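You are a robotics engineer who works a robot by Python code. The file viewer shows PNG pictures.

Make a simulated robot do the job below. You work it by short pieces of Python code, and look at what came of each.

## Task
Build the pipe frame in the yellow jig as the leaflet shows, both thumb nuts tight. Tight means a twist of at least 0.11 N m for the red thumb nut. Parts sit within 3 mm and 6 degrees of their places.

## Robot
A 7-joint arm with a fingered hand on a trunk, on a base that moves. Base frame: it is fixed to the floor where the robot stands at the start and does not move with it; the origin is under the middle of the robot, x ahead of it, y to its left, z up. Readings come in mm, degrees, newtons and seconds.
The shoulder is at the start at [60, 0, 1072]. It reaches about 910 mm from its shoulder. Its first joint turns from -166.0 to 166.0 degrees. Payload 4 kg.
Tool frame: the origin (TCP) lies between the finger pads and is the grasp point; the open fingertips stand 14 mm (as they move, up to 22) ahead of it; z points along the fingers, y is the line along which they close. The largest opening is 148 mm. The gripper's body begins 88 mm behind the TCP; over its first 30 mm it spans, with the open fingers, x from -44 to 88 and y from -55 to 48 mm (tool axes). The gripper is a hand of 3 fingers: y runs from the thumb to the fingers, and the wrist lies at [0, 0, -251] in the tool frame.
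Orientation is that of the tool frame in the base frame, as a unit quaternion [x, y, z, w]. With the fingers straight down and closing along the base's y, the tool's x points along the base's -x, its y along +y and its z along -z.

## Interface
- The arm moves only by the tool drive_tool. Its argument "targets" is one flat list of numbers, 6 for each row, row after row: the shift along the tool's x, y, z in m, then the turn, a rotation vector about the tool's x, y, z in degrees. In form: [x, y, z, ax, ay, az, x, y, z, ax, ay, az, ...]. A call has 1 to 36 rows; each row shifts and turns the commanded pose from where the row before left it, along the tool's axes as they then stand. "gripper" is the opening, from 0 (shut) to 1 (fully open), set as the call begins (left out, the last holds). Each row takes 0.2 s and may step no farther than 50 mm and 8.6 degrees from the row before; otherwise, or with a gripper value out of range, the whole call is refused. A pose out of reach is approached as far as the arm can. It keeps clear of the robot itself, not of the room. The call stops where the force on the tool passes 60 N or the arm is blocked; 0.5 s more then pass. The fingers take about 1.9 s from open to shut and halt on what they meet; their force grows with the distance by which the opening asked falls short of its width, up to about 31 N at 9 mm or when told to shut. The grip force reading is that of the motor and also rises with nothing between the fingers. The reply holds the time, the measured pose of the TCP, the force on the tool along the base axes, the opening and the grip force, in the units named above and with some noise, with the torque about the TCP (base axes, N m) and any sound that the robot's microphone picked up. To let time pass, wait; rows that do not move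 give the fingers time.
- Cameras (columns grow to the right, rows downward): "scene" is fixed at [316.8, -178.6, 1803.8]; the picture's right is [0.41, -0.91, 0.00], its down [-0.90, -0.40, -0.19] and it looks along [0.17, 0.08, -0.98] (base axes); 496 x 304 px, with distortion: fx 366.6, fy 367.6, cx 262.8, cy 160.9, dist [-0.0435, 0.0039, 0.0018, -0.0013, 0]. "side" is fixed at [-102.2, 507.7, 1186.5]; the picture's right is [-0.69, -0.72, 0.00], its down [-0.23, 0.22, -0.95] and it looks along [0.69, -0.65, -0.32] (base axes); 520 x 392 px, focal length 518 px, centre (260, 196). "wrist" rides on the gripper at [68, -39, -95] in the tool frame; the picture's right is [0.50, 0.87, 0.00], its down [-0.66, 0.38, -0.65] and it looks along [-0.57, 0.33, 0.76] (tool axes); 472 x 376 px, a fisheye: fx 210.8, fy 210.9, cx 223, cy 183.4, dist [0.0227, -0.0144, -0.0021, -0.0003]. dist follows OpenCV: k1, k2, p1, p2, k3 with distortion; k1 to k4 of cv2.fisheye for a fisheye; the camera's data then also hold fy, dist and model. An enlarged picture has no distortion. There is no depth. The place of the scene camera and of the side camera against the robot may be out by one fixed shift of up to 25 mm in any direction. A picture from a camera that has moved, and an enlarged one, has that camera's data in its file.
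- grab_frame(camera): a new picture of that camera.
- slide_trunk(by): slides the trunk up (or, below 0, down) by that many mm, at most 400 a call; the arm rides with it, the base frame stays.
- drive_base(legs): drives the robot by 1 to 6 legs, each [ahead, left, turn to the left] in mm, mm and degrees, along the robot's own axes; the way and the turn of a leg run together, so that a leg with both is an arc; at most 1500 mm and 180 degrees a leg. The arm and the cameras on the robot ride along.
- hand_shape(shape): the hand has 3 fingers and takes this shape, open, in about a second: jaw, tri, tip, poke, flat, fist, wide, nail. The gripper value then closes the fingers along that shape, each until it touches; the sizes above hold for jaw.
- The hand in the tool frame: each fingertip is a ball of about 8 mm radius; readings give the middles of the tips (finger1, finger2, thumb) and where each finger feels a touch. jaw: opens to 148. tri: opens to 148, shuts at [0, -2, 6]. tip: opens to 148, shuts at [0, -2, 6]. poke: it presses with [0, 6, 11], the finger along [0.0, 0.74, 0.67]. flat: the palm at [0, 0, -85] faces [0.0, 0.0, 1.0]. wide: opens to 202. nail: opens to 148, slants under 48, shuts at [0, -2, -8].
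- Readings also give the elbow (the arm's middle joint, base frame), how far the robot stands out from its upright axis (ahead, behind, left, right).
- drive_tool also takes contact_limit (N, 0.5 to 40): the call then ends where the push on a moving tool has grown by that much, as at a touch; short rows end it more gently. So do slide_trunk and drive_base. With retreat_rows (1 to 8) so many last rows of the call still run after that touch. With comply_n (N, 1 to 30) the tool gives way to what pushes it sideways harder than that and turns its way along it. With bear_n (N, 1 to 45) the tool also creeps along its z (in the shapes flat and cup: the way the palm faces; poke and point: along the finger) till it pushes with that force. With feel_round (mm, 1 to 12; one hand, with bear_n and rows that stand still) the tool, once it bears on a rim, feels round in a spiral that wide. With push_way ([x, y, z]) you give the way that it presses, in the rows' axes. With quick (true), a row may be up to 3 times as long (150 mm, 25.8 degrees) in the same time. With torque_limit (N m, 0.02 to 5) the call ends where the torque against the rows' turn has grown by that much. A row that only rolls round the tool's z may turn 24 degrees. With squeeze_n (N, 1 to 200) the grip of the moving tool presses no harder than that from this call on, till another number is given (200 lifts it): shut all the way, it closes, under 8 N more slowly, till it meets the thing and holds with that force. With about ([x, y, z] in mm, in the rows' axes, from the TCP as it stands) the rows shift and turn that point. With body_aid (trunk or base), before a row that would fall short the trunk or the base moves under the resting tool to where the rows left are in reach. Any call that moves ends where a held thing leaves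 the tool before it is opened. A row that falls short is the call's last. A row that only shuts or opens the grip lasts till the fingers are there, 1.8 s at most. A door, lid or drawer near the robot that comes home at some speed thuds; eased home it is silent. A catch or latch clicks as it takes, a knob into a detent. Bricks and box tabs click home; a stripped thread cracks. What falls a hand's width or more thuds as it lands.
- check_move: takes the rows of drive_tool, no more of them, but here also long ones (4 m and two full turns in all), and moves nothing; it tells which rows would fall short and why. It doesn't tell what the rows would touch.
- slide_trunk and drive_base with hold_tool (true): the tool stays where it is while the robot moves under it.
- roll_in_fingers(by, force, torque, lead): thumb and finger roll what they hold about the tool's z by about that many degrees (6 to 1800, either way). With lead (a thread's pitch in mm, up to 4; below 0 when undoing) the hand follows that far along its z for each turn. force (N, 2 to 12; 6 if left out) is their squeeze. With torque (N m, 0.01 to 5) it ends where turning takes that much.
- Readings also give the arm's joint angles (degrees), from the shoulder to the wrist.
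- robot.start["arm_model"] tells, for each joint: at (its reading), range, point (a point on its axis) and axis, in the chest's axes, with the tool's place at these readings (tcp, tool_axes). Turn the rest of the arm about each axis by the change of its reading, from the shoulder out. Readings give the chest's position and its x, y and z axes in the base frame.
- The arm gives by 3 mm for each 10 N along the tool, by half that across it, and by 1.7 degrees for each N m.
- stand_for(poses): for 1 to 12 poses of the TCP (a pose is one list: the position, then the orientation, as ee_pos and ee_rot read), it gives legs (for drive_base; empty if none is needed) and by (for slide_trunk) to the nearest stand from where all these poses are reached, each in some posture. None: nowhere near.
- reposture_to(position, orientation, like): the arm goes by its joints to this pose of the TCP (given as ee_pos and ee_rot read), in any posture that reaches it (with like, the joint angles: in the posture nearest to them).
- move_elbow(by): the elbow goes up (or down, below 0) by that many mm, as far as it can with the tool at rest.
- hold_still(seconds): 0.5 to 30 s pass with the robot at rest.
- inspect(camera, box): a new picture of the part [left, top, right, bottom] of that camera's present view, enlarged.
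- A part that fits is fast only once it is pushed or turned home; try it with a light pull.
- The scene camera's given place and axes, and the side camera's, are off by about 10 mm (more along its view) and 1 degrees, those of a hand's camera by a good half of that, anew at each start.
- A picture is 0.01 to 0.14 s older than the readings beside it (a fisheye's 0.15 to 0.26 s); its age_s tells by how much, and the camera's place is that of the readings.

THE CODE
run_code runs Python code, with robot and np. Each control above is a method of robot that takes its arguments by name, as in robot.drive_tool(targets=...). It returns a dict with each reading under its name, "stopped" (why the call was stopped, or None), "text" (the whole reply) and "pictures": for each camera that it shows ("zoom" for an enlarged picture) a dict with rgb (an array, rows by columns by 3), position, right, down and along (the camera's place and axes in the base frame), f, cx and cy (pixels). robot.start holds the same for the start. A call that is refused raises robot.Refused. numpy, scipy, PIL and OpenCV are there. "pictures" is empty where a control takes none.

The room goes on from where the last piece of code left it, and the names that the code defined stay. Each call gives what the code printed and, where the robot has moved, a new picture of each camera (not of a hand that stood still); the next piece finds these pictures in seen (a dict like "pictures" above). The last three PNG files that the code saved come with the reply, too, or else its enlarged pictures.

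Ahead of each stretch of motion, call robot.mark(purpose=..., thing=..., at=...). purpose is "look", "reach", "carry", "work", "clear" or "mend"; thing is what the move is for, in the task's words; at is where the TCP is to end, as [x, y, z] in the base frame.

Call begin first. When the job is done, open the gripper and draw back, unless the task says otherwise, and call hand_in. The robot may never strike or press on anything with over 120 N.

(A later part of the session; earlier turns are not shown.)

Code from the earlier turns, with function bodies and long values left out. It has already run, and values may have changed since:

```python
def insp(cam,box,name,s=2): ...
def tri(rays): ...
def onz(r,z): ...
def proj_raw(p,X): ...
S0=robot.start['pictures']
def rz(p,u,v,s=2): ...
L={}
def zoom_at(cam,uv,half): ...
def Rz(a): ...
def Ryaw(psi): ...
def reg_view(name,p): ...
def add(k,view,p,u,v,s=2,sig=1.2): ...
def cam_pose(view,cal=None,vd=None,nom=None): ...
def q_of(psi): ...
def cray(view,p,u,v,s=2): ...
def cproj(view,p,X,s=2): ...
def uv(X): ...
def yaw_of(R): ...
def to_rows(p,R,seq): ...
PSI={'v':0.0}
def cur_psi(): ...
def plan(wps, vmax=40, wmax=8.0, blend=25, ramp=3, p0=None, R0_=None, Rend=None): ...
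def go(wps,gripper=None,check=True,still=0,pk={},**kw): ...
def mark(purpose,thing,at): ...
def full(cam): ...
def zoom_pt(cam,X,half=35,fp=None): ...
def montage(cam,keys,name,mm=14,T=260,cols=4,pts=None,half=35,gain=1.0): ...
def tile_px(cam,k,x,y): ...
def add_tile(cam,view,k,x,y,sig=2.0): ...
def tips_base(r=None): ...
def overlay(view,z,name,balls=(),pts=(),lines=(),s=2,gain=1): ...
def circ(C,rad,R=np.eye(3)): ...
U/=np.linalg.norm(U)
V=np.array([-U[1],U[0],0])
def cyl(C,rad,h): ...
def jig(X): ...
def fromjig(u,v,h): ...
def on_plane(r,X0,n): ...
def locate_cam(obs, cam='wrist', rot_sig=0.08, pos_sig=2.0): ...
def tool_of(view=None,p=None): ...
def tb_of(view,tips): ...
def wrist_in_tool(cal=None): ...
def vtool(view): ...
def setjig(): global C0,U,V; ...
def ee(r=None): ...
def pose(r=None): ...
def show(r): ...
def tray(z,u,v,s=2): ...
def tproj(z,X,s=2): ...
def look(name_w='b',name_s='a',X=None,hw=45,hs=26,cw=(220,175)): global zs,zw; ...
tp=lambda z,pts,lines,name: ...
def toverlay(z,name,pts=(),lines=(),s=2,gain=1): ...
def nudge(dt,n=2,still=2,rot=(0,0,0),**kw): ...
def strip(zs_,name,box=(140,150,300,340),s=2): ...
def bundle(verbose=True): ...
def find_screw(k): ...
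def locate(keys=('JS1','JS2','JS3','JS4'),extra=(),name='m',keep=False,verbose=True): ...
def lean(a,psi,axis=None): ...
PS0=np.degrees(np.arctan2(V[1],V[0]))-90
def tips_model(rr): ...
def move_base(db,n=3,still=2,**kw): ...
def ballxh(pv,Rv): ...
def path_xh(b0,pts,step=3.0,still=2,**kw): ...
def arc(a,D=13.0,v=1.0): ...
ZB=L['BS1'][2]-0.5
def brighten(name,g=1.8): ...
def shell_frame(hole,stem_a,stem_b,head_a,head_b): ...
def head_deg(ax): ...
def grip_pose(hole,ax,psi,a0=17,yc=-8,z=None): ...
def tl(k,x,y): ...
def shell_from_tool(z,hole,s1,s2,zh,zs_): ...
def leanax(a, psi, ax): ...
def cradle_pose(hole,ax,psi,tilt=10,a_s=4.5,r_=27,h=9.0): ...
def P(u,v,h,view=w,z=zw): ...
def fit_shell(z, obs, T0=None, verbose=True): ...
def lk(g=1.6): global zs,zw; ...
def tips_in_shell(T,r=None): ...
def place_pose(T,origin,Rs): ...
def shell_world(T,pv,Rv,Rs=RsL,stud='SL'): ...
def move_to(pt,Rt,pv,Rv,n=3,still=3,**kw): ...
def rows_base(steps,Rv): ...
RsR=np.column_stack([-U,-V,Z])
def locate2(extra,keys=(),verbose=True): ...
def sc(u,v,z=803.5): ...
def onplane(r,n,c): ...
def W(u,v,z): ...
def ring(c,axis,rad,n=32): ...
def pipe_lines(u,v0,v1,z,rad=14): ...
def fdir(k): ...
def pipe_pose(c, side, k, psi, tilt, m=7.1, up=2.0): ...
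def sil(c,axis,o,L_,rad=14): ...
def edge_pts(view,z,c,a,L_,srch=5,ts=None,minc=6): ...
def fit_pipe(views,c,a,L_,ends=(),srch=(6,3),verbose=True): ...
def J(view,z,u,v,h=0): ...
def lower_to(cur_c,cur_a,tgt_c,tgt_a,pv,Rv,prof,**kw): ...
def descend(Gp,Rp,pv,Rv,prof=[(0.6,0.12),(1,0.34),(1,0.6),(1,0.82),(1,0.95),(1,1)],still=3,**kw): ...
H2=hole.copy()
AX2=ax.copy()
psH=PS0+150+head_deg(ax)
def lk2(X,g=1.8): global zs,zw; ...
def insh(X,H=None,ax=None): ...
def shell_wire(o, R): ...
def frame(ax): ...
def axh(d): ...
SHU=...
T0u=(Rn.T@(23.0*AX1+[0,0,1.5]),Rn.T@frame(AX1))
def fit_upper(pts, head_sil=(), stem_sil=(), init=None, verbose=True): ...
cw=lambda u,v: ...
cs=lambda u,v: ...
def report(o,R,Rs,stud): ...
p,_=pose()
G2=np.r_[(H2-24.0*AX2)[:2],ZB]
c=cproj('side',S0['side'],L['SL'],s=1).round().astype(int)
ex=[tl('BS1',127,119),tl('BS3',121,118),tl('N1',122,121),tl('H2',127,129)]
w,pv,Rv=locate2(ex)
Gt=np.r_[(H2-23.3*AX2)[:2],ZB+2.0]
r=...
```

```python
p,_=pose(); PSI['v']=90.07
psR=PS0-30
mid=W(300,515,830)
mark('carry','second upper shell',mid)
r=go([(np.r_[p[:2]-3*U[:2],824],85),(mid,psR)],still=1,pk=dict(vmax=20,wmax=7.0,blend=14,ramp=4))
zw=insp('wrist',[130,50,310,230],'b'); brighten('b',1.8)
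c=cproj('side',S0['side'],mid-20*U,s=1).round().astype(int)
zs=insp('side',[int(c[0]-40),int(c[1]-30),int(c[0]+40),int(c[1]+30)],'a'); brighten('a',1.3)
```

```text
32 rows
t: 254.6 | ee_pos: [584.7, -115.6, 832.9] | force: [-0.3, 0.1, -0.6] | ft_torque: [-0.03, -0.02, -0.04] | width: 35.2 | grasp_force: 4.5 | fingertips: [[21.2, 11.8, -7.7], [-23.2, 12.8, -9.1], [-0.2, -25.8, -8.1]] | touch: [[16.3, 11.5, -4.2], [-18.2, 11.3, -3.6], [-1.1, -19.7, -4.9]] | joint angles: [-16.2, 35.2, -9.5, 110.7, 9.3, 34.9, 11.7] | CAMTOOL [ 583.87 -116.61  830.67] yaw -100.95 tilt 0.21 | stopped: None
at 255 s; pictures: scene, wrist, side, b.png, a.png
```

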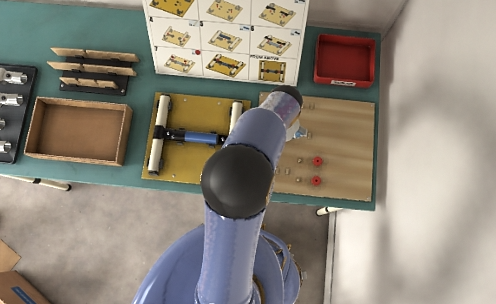

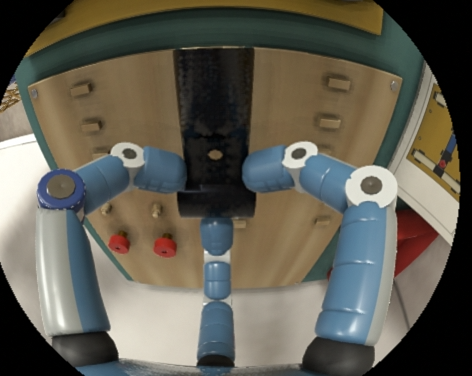

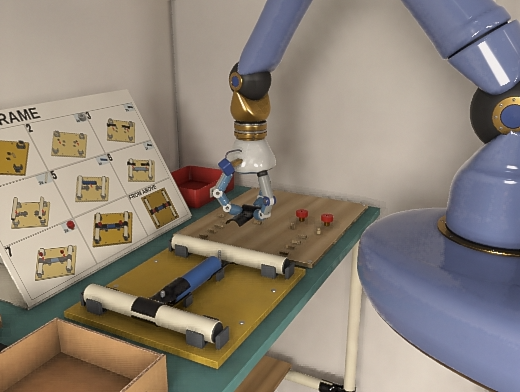

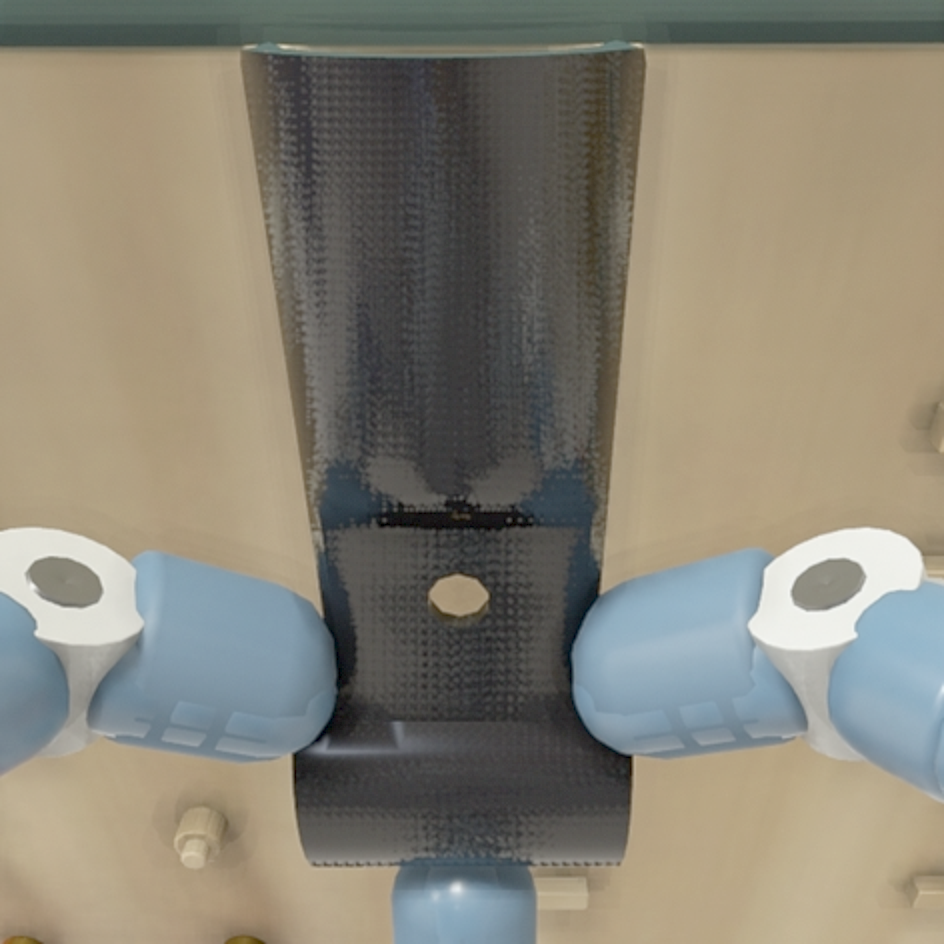

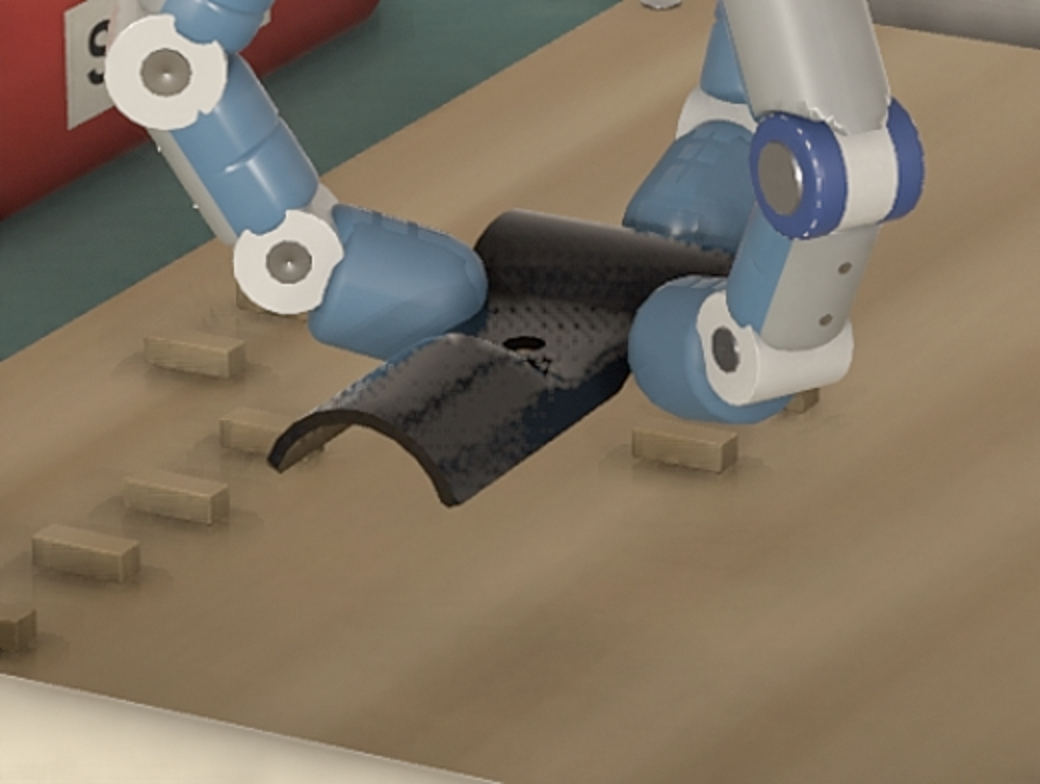

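```python
w,pv,Rv=locate(keys=('BS1','BS3'))
cw=lambda u,v:cray(w,zw,u,v); cs=lambda u,v:cray('side',zs,u,v)
o,R=fit_upper([(cw(459,598),SHU['hole']),(cw(241,47),SHU['e1']),(cw(646,44),SHU['e2']),(cs(524,345),SHU['hole']),(cs(461,502),SHU['e1']),(cs(268,461),SHU['e2'])],
  head_sil=[cw(308,864),cw(622,864),cs(520,210),cs(700,248)],init=(pv+Rv@T0u[0],Rv@T0u[1]))
TU=(Rv.T@(o-pv),Rv.T@R); report(o,R,RsR,'SR'); tips_in_shell(TU)
overlay('side',zs,'c',lines=shell_wire(o,R),gain=1.3)
pH,RH=place_pose(TU,[*L['SR'][:2],826.5],RsR); ps=yaw_of(RH); print(pH,ps,np.degrees(np.arccos(-RH[2,2])))
if np.degrees(np.arccos(-RH[2,2]))<4:
    mark('carry','second upper shell',pH)
    r=go([(W(255,508,837),psR),(np.r_[pH[:2]+3*U[:2],837],ps),(pH,ps)],still=3,pk=dict(vmax=20,blend=14,ramp=4,Rend=RH))
    zw=insp('wrist',[130,50,310,230],'b'); brighten('b',1.8)
    c=cproj('side',S0['side'],L['SR'],s=1).round().astype(int)
    zs=insp('side',[int(c[0]-44),int(c[1]-32),int(c[0]+36),int(c[1]+28)],'a'); brighten('a',1.3)
```

```text
w60 ['BS1', 'BS3'] d [ 0.1  -0.46 -0.49  0.02 -0.01  0.01] cost 0.2 tool [ 583.99 -117.09  830.2 ] yaw -100.94
max res 0.31
hole-stud u 130.90 v 22.70 z 14.25 roll,pitch,yaw [-1.12  0.05  0.22] origin z 832.4243028312002
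tip in shell frame [-10.44 -20.19   5.  ]
tip in shell frame [-49.3    1.26   6.96]
tip in shell frame [-10.    23.05   6.3 ]
[519.56  -0.86 824.27] -101.15125315958898 1.2088931535086944
14 rows
t: 257.5 | ee_pos: [519.7, 0.5, 825.5] | force: [0.1, -0.4, -1.6] | mean force: [0.13, 0.14, -0.46] | ft_torque: [-0.02, -0.02, 0.04] | width: 35.2 | grasp_force: 5.0 | fingertips: [[21.2, 11.8, -7.7], [-23.2, 12.8, -9.1], [-0.2, -25.8, -8.1]] | touch: [[16.7, 11.0, -3.8], [-17.8, 9.5, -3.8], [-0.7, -19.5, -4.9]] | joint angles: [-33.4, 33.5, -8.8, 115.9, 9.4, 32.2, 28.9] | CAMTOOL [520.43  -1.8  823.5 ] yaw -100.90 tilt 1.05 | stopped: None
at 258 s; pictures: scene, wrist, side, c.png, b.png, a.png
```

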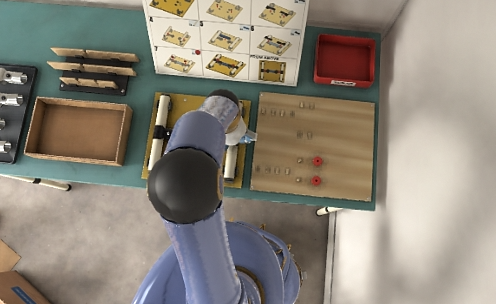

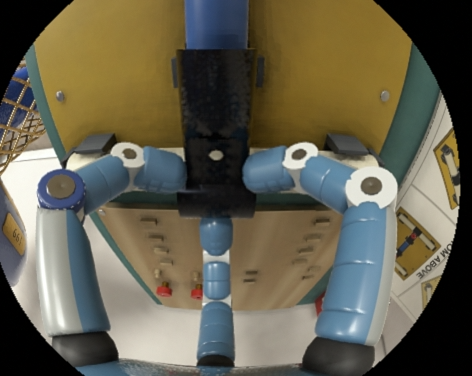

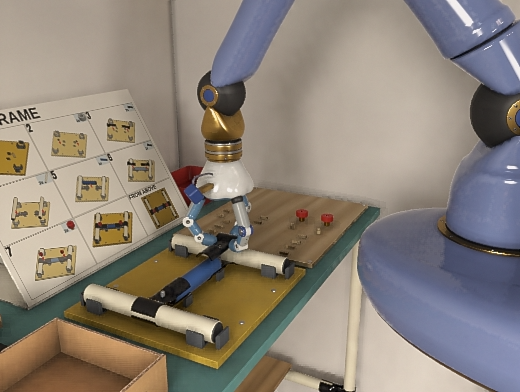

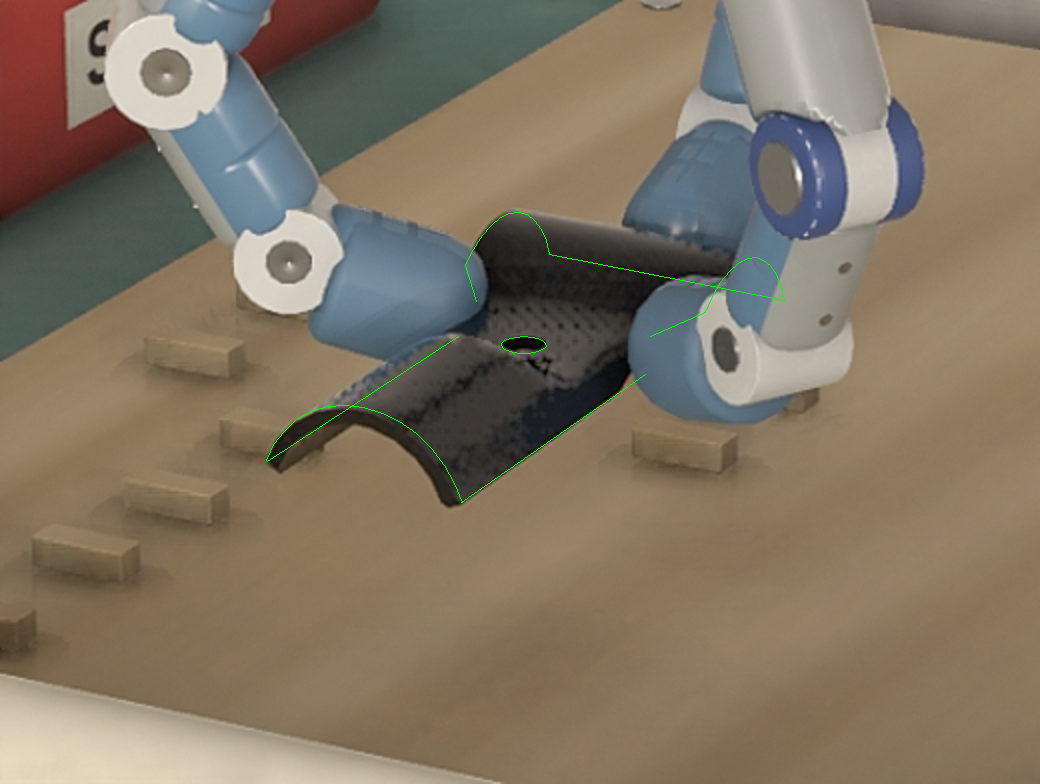

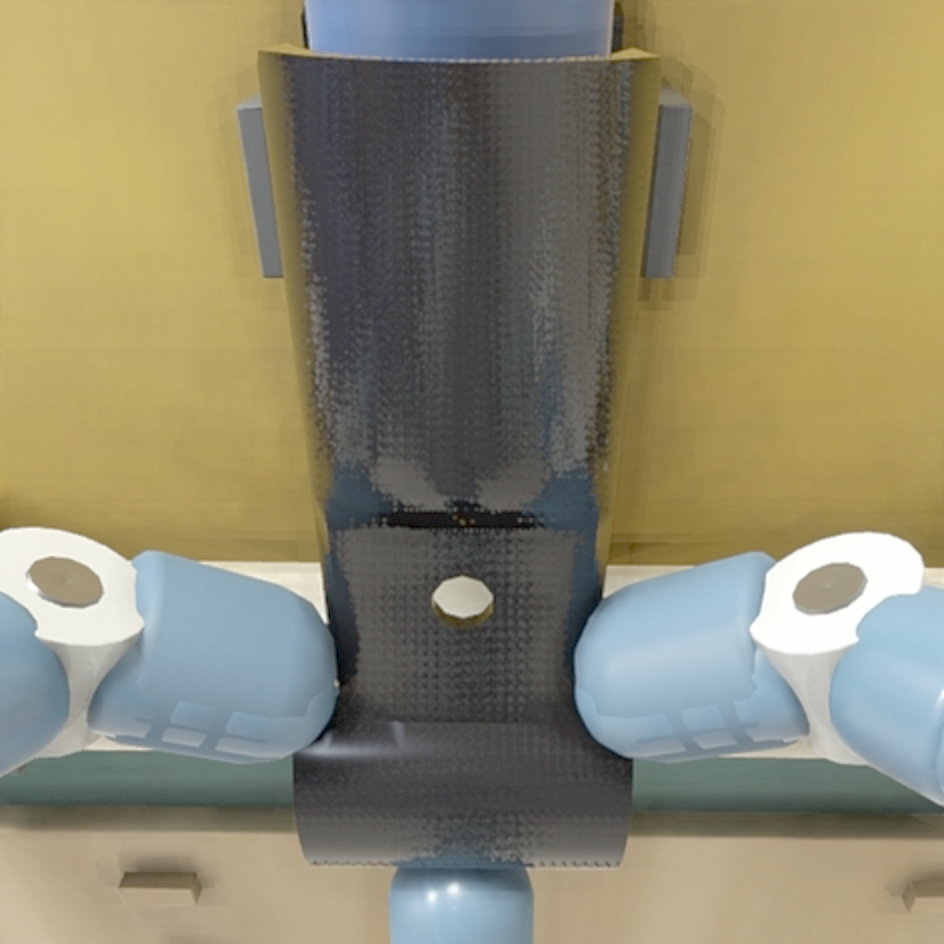

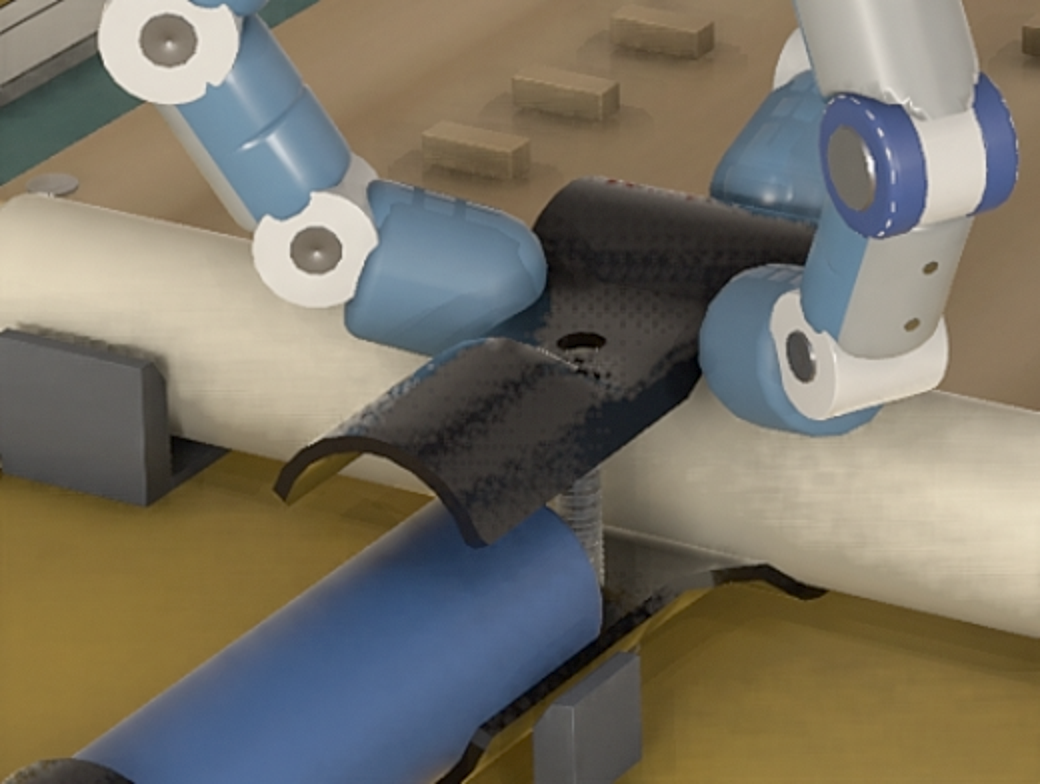

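```python
w,pv,Rv=locate()
o,R=fit_upper([(cw(463,601),SHU['hole']),(cw(258,52),SHU['e1']),(cw(659,56),SHU['e2']),(cs(581,343),SHU['hole']),(cs(487,544),SHU['e1']),(cs(273,491),SHU['e2'])],
  head_sil=[cw(308,864),cw(622,866),cs(590,180),cs(800,222)],init=(pv+Rv@TU[0],Rv@TU[1]))
TU=(Rv.T@(o-pv),Rv.T@R); report(o,R,RsR,'SR'); tips_in_shell(TU)
pt,Rt=place_pose(TU,[*L['SR'][:2],822.1+1.0-2.8],RsR); print(pt-pv)
if np.linalg.norm((pt-pv)[:2])<4:
    mark('carry','second upper shell',pt)
    r=move_to(pt,Rt,pv,Rv,n=3,still=2)
    zw=insp('wrist',[130,50,310,230],'b'); brighten('b',1.8)
    zs=insp('side',[int(c[0]-44),int(c[1]-32),int(c[0]+36),int(c[1]+28)],'a'); brighten('a',1.3)
    w,pv,Rv=locate(); o,R=pv+Rv@TU[0],Rv@TU[1]; report(o,R,RsR,'SR')
    zh=insp('wrist',[202,141,230,169],'c')
    overlay(w,zh,'c',pts=[L['SR'],o+R@[0,0,5.2]],lines=[circ(L['SR'],1.7),circ(o+R@[0,0,5.2],3.25)],gain=1.8)
```

```text
w61 ['JS2', 'JS4'] d [-0.49  0.2   0.82 -0.01  0.05 -0.02] cost 0.5 tool [519.83  -1.62 824.3 ] yaw -100.95
max res 0.28
hole-stud u 1.58 v 0.23 z 7.63 roll,pitch,yaw [ 0.3   0.07 -0.6 ] origin z 825.8041203083699
tip in shell frame [ -9.4  -19.99   5.89]
tip in shell frame [-48.56   0.94   7.57]
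tip in shell frame [-9.56 23.27  6.88]
[-0.49  1.5  -5.53]
t: 258.6 | ee_pos: [520.0, 1.9, 818.8] | force: [-0.7, 0.6, -0.8] | mean force: [-0.26, 0.44, -0.69] | ft_torque: [0.02, -0.01, -0.02] | width: 35.2 | grasp_force: 5.3 | fingertips: [[21.2, 11.8, -7.7], [-23.2, 12.8, -9.1], [-0.2, -25.8, -8.1]] | touch: [[16.8, 10.7, -3.7], [-17.2, 10.6, -4.1], [-0.9, -19.9, -5.0]] | joint angles: [-33.5, 34.4, -8.6, 115.8, 9.4, 31.5, 28.7] | CAMTOOL [518.69   1.56 817.51] yaw -100.45 tilt 1.06 | stopped: None
w62 ['JS2', 'JS4'] d [ 0.09 -1.14  1.73  0.04  0.11 -0.36] cost 3.6 tool [518.58   0.31 819.29] yaw -100.80
hole-stud u -0.66 v -0.39 z 2.60 roll,pitch,yaw [ 0.13  0.13 -0.44] origin z 820.7696142842867
at 259 s; pictures: scene, wrist, side, b.png, a.png, c.png
```

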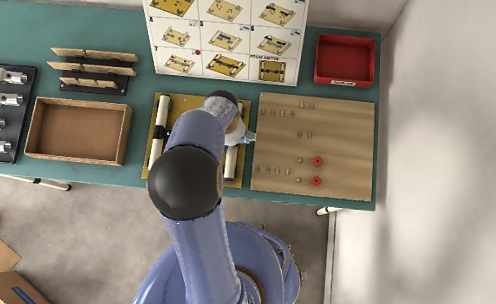

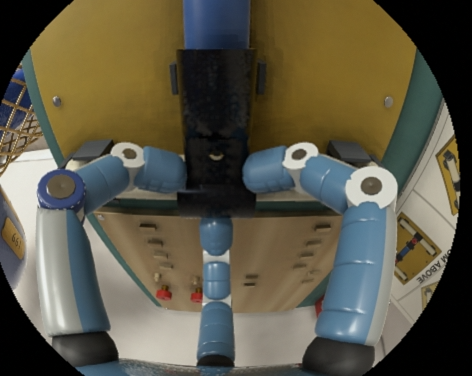

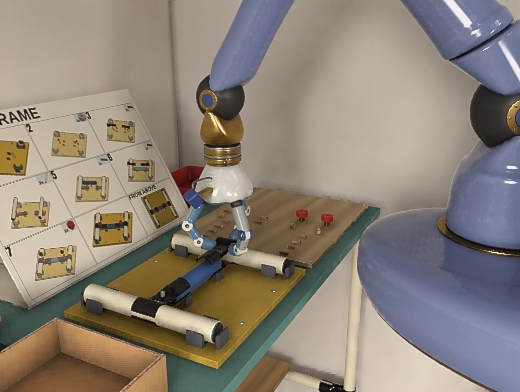

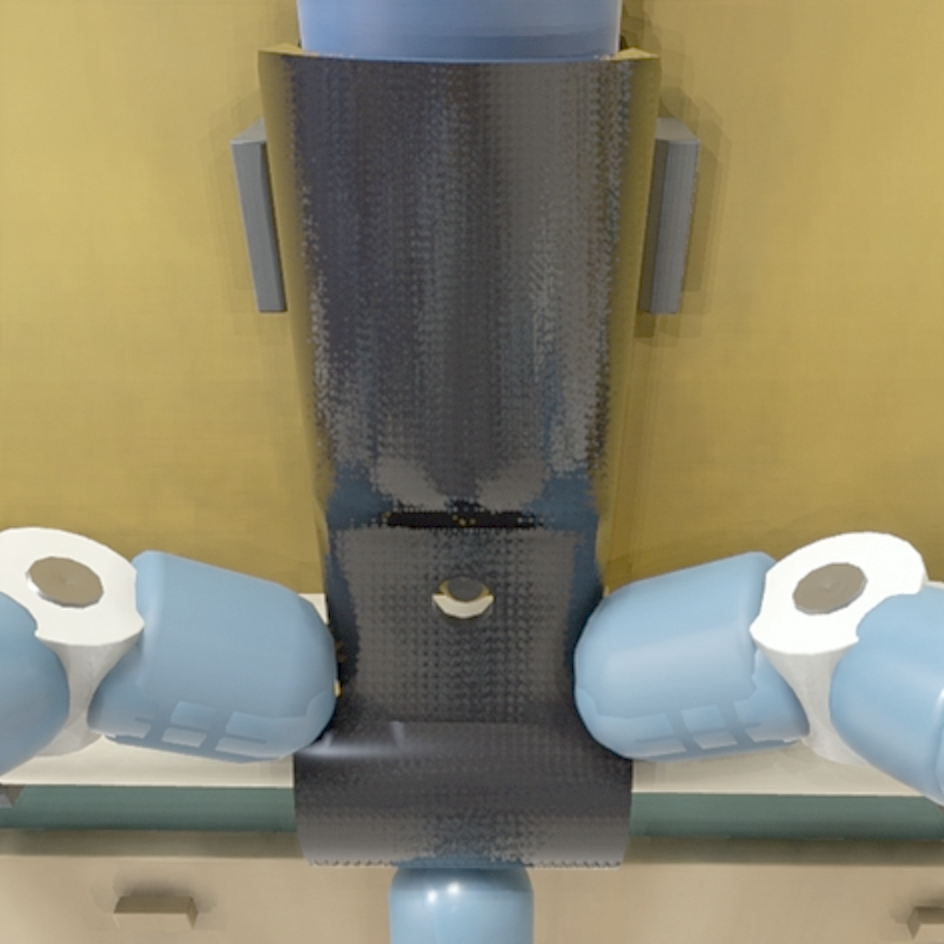

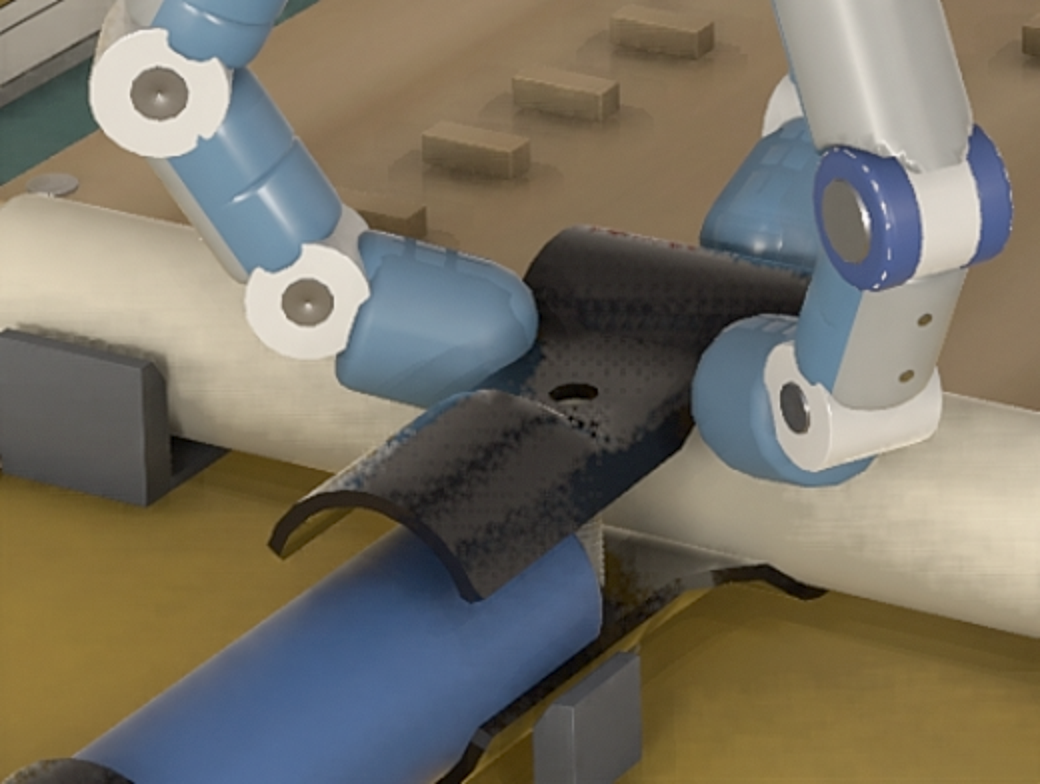

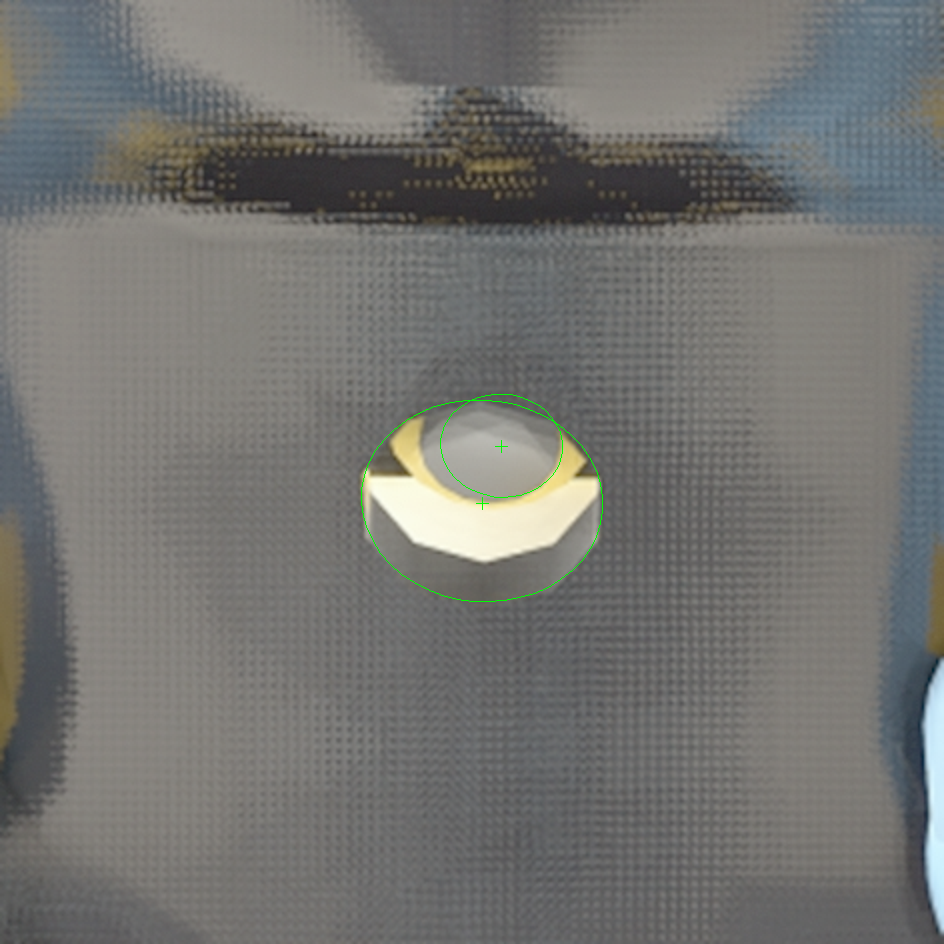

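```python
corr=0.3*U+0.1*V
mark('carry','second upper shell',pv+corr+[0,0,-10])
steps=[corr+[0,0,-0.7],[0,0,-1.5],[0,0,-2.1],[0,0,-2.4],[0,0,-2],[0,0,-1.3],[0,0,0],[0,0,0]]
r=show(robot.drive_tool(targets=rows_base(steps,Rv),contact_limit=3))
zw=insp('wrist',[130,50,310,230],'b'); brighten('b',1.8)
zs=insp('side',[int(c[0]-44),int(c[1]-32),int(c[0]+36),int(c[1]+28)],'a'); brighten('a',1.3)
w,pv,Rv=locate(); o,R=pv+Rv@TU[0],Rv@TU[1]; report(o,R,RsR,'SR')
cN=cproj('side',S0['side'],L['N1'],s=1).round().astype(int)
zn=insp('side',[int(cN[0]-14),int(cN[1]-10),int(cN[0]+38),int(cN[1]+29)],'c')
```

```text
t: 260.4 | ee_pos: [519.9, 1.1, 809.0] | force: [-1.2, 0.0, 0.8] | mean force: [-0.28, 0.5, -0.2] | ft_torque: [-0.01, 0.0, -0.04] | width: 35.2 | grasp_force: 5.0 | fingertips: [[21.2, 11.8, -7.7], [-23.2, 12.8, -9.1], [-0.2, -25.8, -8.1]] | touch: [[16.8, 11.9, -4.4], [-17.9, 9.8, -4.4], [-2.3, -19.4, -3.8]] | joint angles: [-33.1, 35.6, -8.2, 115.8, 9.7, 30.3, 28.4] | CAMTOOL [519.94  -0.46 808.54] yaw -100.43 tilt 1.07 | stopped: None
w63 ['JS2', 'JS4'] d [-0.73  0.43  0.69 -0.02  0.03  0.02] cost 0.6 tool [519.14  -0.02 809.21] yaw -100.43
hole-stud u -0.16 v -0.09 z -7.47 roll,pitch,yaw [ 0.33  0.09 -0.08] origin z 810.7011684041936
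at 260 s; pictures: scene, wrist, side, b.png, a.png, c.png
```

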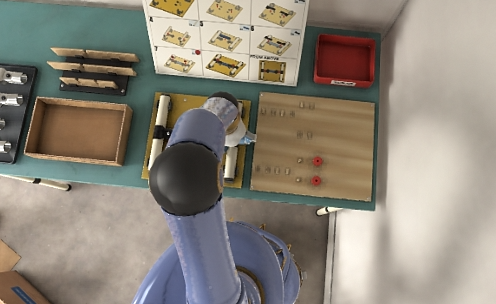

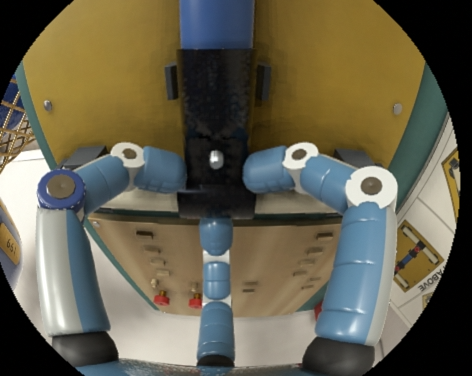

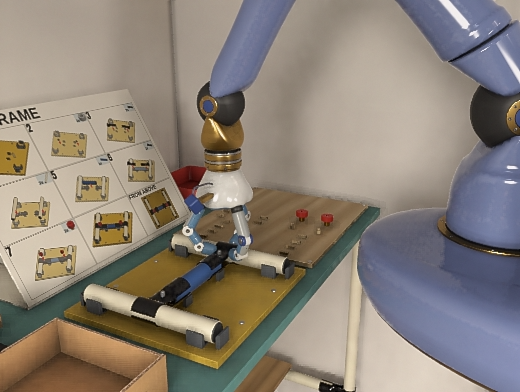

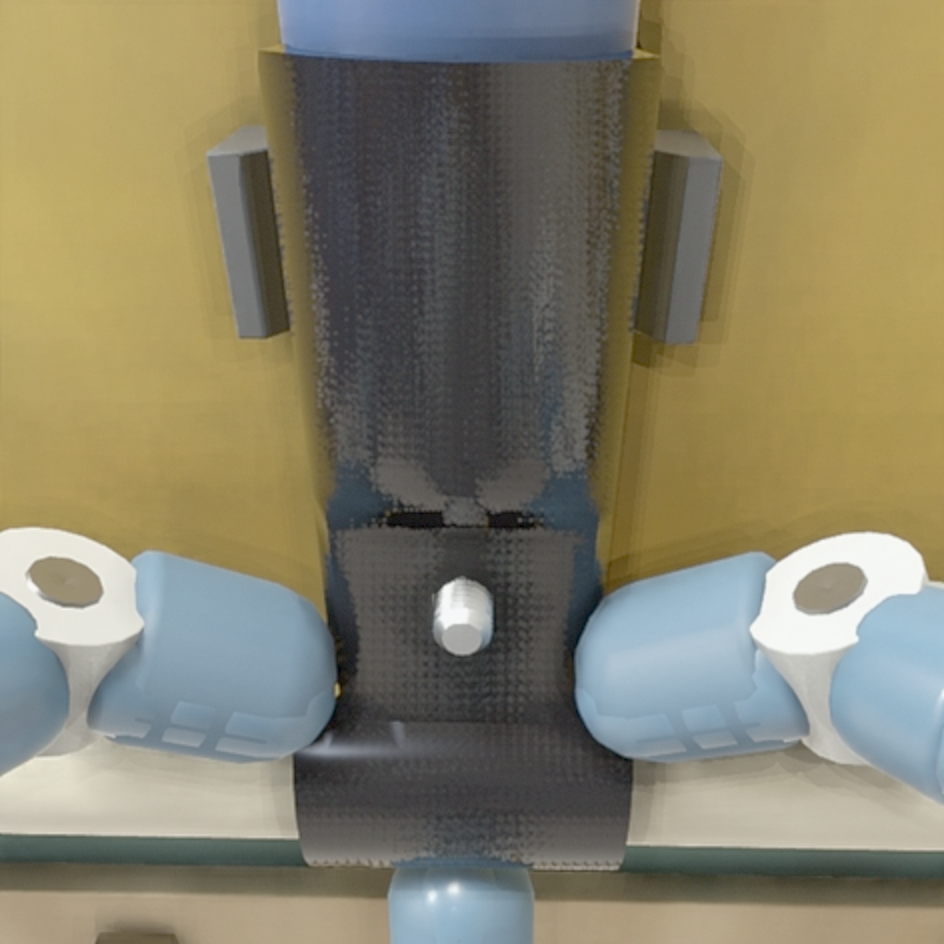

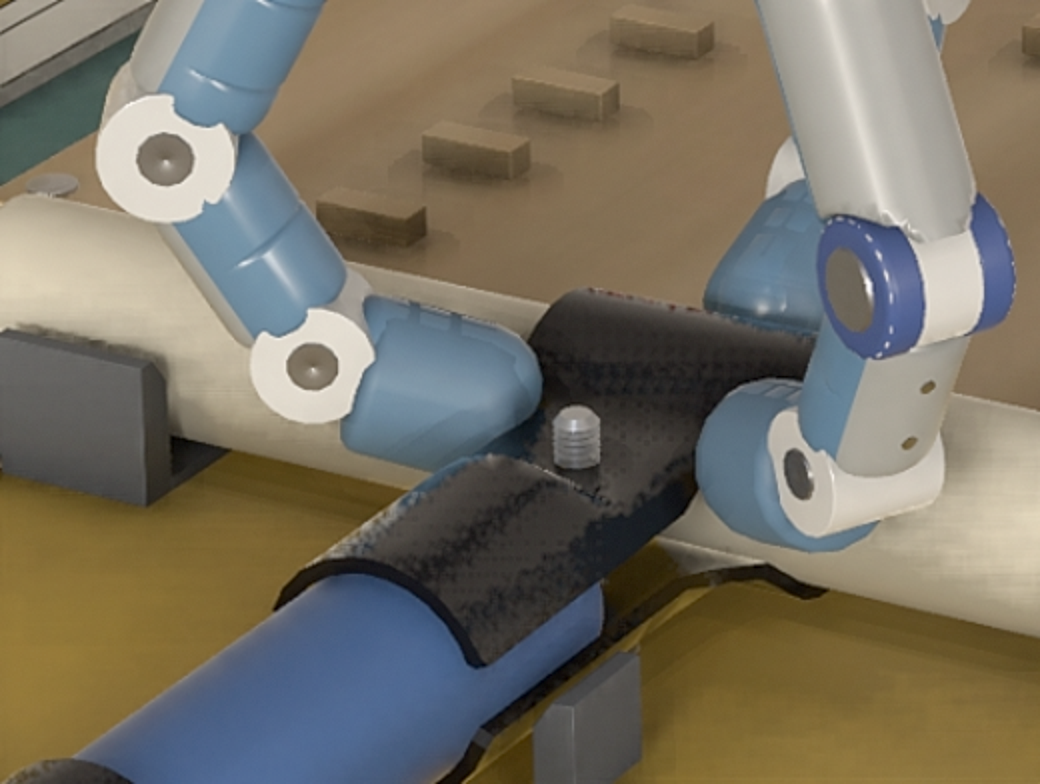

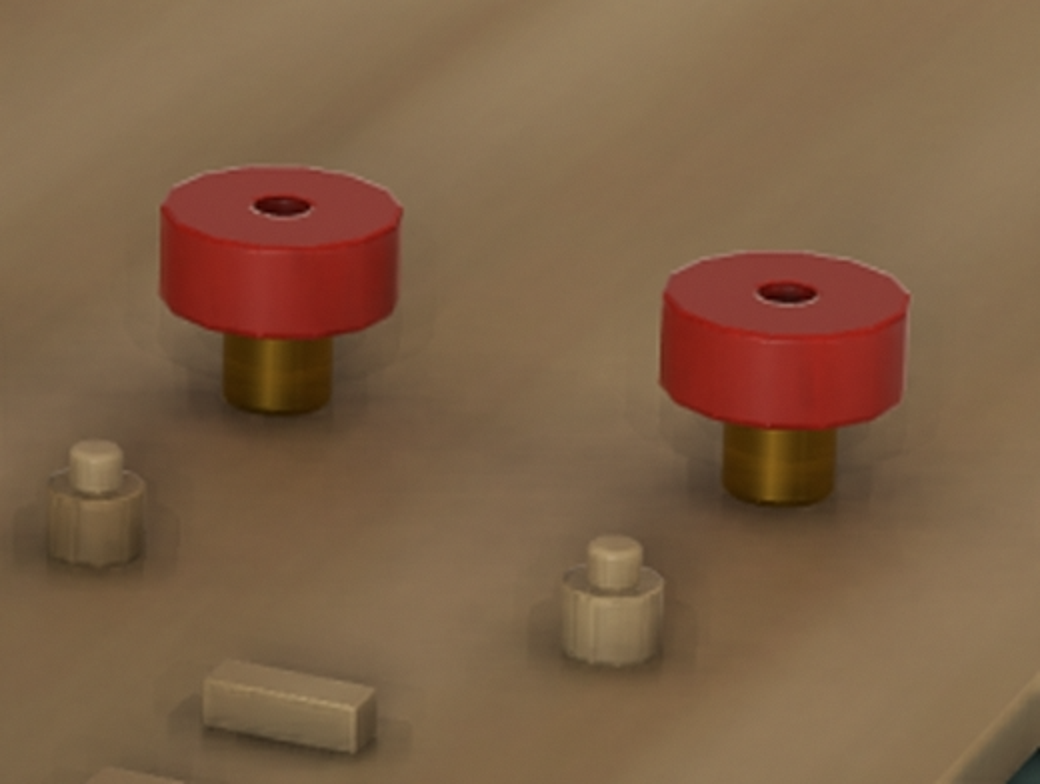

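```python
mark('clear','second upper shell',pv+[0,0,45])
r=show(robot.drive_tool(targets=[0.0]*6,gripper=43/148))
p,_=pose(); PSI['v']=-100.4
r=go([(p+[0,0,30],-100.4),(p+[0,0,50]+45*U,-100.6)],pk=dict(vmax=30,blend=15,ramp=2))
r=show(robot.hand_shape(shape='tip'))
GN=L['N1']+[0,0,-5.3+6]
mark('reach','red thumb nut',GN+[0,0,22])
r=go([(GN+[0,0,50],psR),(GN+[0,0,22],psR)],gripper=37/148,still=3,pk=dict(vmax=34,blend=25,ramp=3))
zw=insp('wrist',[160,100,280,220],'b')
zs=insp('side',[int(cN[0]-30),int(cN[1]-28),int(cN[0]+38),int(cN[1]+23)],'a')
montage('wrist',['BS1','BS2','BS3','BS4','N1','N2','P1','P2'],'m',mm=12,gain=1.3);
```

```text
t: 261.7 | ee_pos: [520.0, 0.8, 809.2] | force: [0.1, 1.6, -0.4] | mean force: [-0.08, 0.2, -0.26] | ft_torque: [-0.03, -0.03, -0.03] | width: 41.8 | grasp_force: 0.0 | fingertips: [[24.9, 14.0, -8.1], [-25.0, 14.6, -9.0], [-0.6, -29.0, -8.7]] | joint angles: [-33.1, 35.6, -8.2, 115.8, 9.7, 30.3, 28.4] | CAMTOOL [520.15  -0.72 808.71] yaw -100.43 tilt 1.05 | stopped: None
4 rows
t: 262.9 | ee_pos: [534.3, -41.7, 860.2] | force: [0.2, 0.5, -0.1] | ft_torque: [0.01, -0.03, 0.06] | width: 42.4 | grasp_force: 0.1 | fingertips: [[25.1, 14.7, -7.6], [-25.0, 14.6, -9.0], [-0.6, -29.0, -8.7]] | joint angles: [-28.2, 27.9, -9.8, 117.5, 8.3, 35.1, 23.6] | CAMTOOL [532.96 -42.6  858.18] yaw -100.96 tilt 0.17 | stopped: None
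t: 263.8 | ee_pos: [534.1, -41.5, 859.9] | force: [0.1, -0.1, 0.6] | ft_torque: [0.0, 0.06, 0.03] | width: 143.1 | grasp_force: 0.1 | fingertips: [[69.9, 40.6, 5.8], [-70.7, 40.8, 6.4], [-0.3, -82.0, 5.8]] | joint angles: [-28.3, 27.9, -9.9, 117.4, 8.2, 35.2, 23.7] | CAMTOOL [532.83 -42.36 857.9 ] yaw -100.94 tilt 0.07 | stopped: None
12 rows
t: 266.7 | ee_pos: [570.0, -243.6, 835.3] | force: [0.0, -0.1, 0.5] | mean force: [0.13, 0.19, -0.14] | ft_torque: [0.02, -0.01, 0.0] | width: 37.2 | grasp_force: 0.2 | fingertips: [[22.1, 13.0, 6.5], [-22.8, 12.0, 5.6], [0.3, -26.1, 6.2]] | joint angles: [-0.6, 33.4, -11.3, 114.1, 11.5, 33.6, -7.7] | CAMTOOL [ 568.96 -244.66  831.98] yaw -101.00 tilt 0.09 | stopped: None
at 267 s; pictures: scene, wrist, side, b.png, a.png, m.png
```

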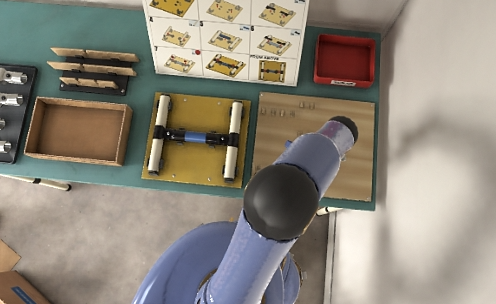

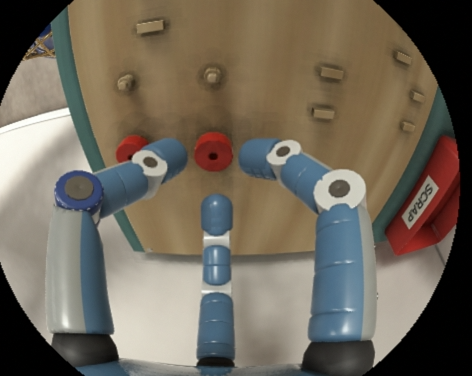

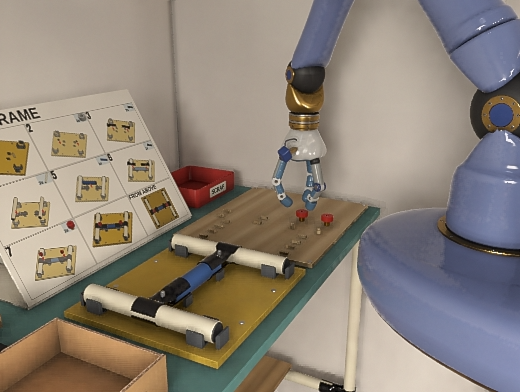

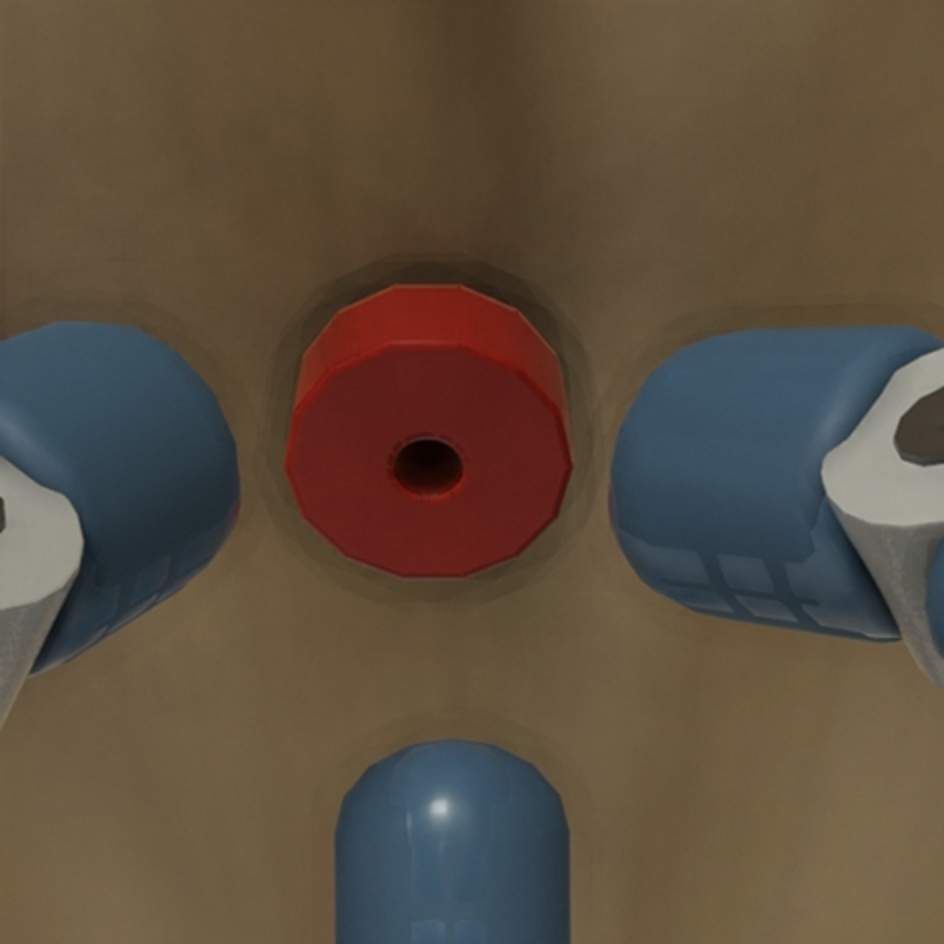

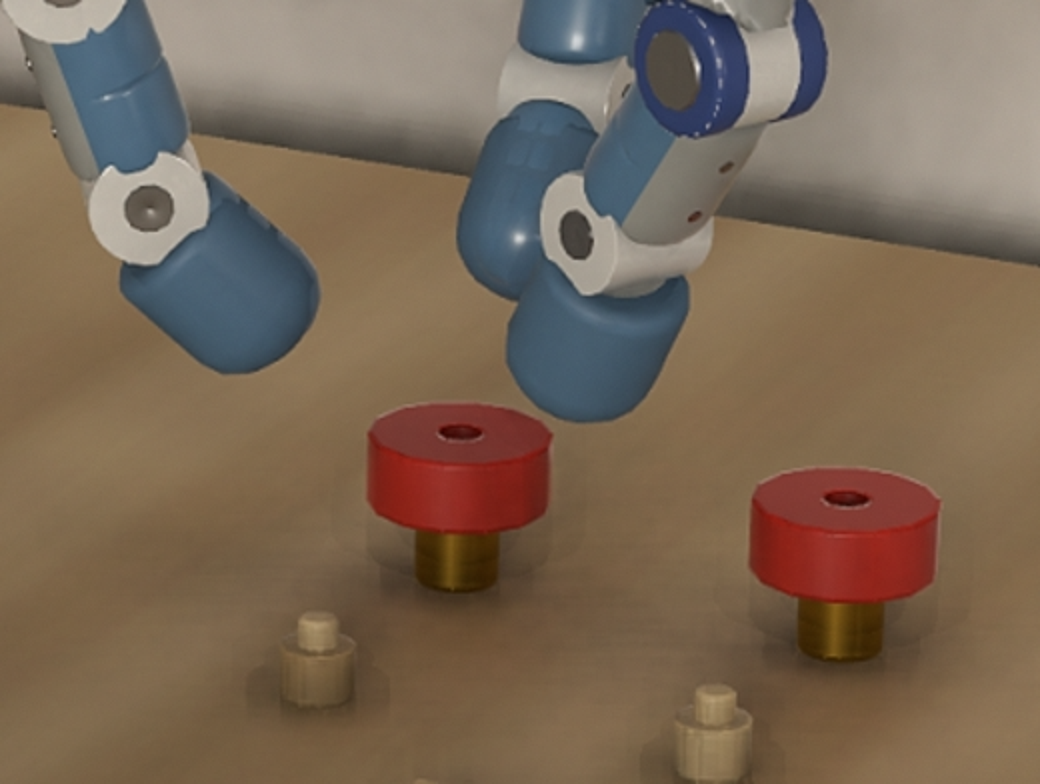

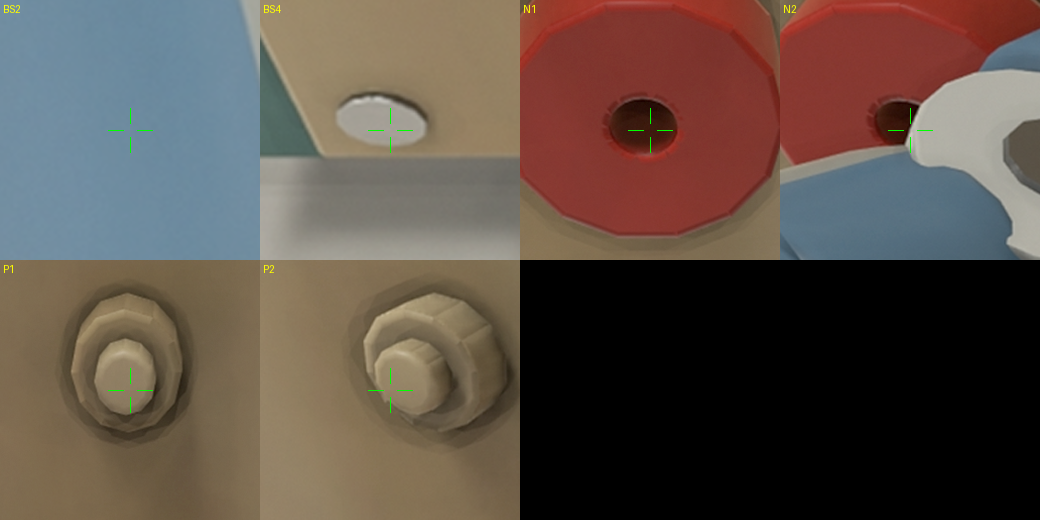

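```python
ex=[tl('BS4',122,121),tl('N1',123,126)]
w,pv,Rv=locate2(ex); print(pv-GN)
mark('reach','red thumb nut',GN)
r=descend(GN,Ryaw(psR),pv,Rv,prof=[(0.7,0.15),(1,0.42),(1,0.72),(1,0.92),(1,1)],still=2)
zw=insp('wrist',[160,115,280,235],'b')
zs=insp('side',[int(cN[0]-30),int(cN[1]-28),int(cN[0]+38),int(cN[1]+23)],'a')
montage('wrist',['BS4','N1','N2'],'m',mm=12,gain=1.3);
```

```text
w64 ['BS4', 'N1'] d [ 0.49  0.2   0.37  0.07 -0.04  0.06] cost 0.5 tool [ 569.58 -244.53  832.45] yaw -100.92
[ 2.51 -0.7  23.24]
t: 268.2 | ee_pos: [566.9, -241.8, 810.2] | force: [-0.2, 1.5, -0.2] | mean force: [-0.14, 0.02, -0.22] | ft_torque: [-0.01, 0.0, 0.02] | width: 36.2 | grasp_force: 0.1 | fingertips: [[22.1, 13.0, 6.5], [-21.5, 12.7, 5.1], [0.1, -26.9, 6.1]] | joint angles: [0.2, 36.2, -10.2, 114.8, 12.4, 29.9, -8.3] | CAMTOOL [ 566.72 -243.    807.68] yaw -100.98 tilt 0.12 | stopped: None
at 268 s; pictures: scene, wrist, side, b.png, a.png, m.png
```

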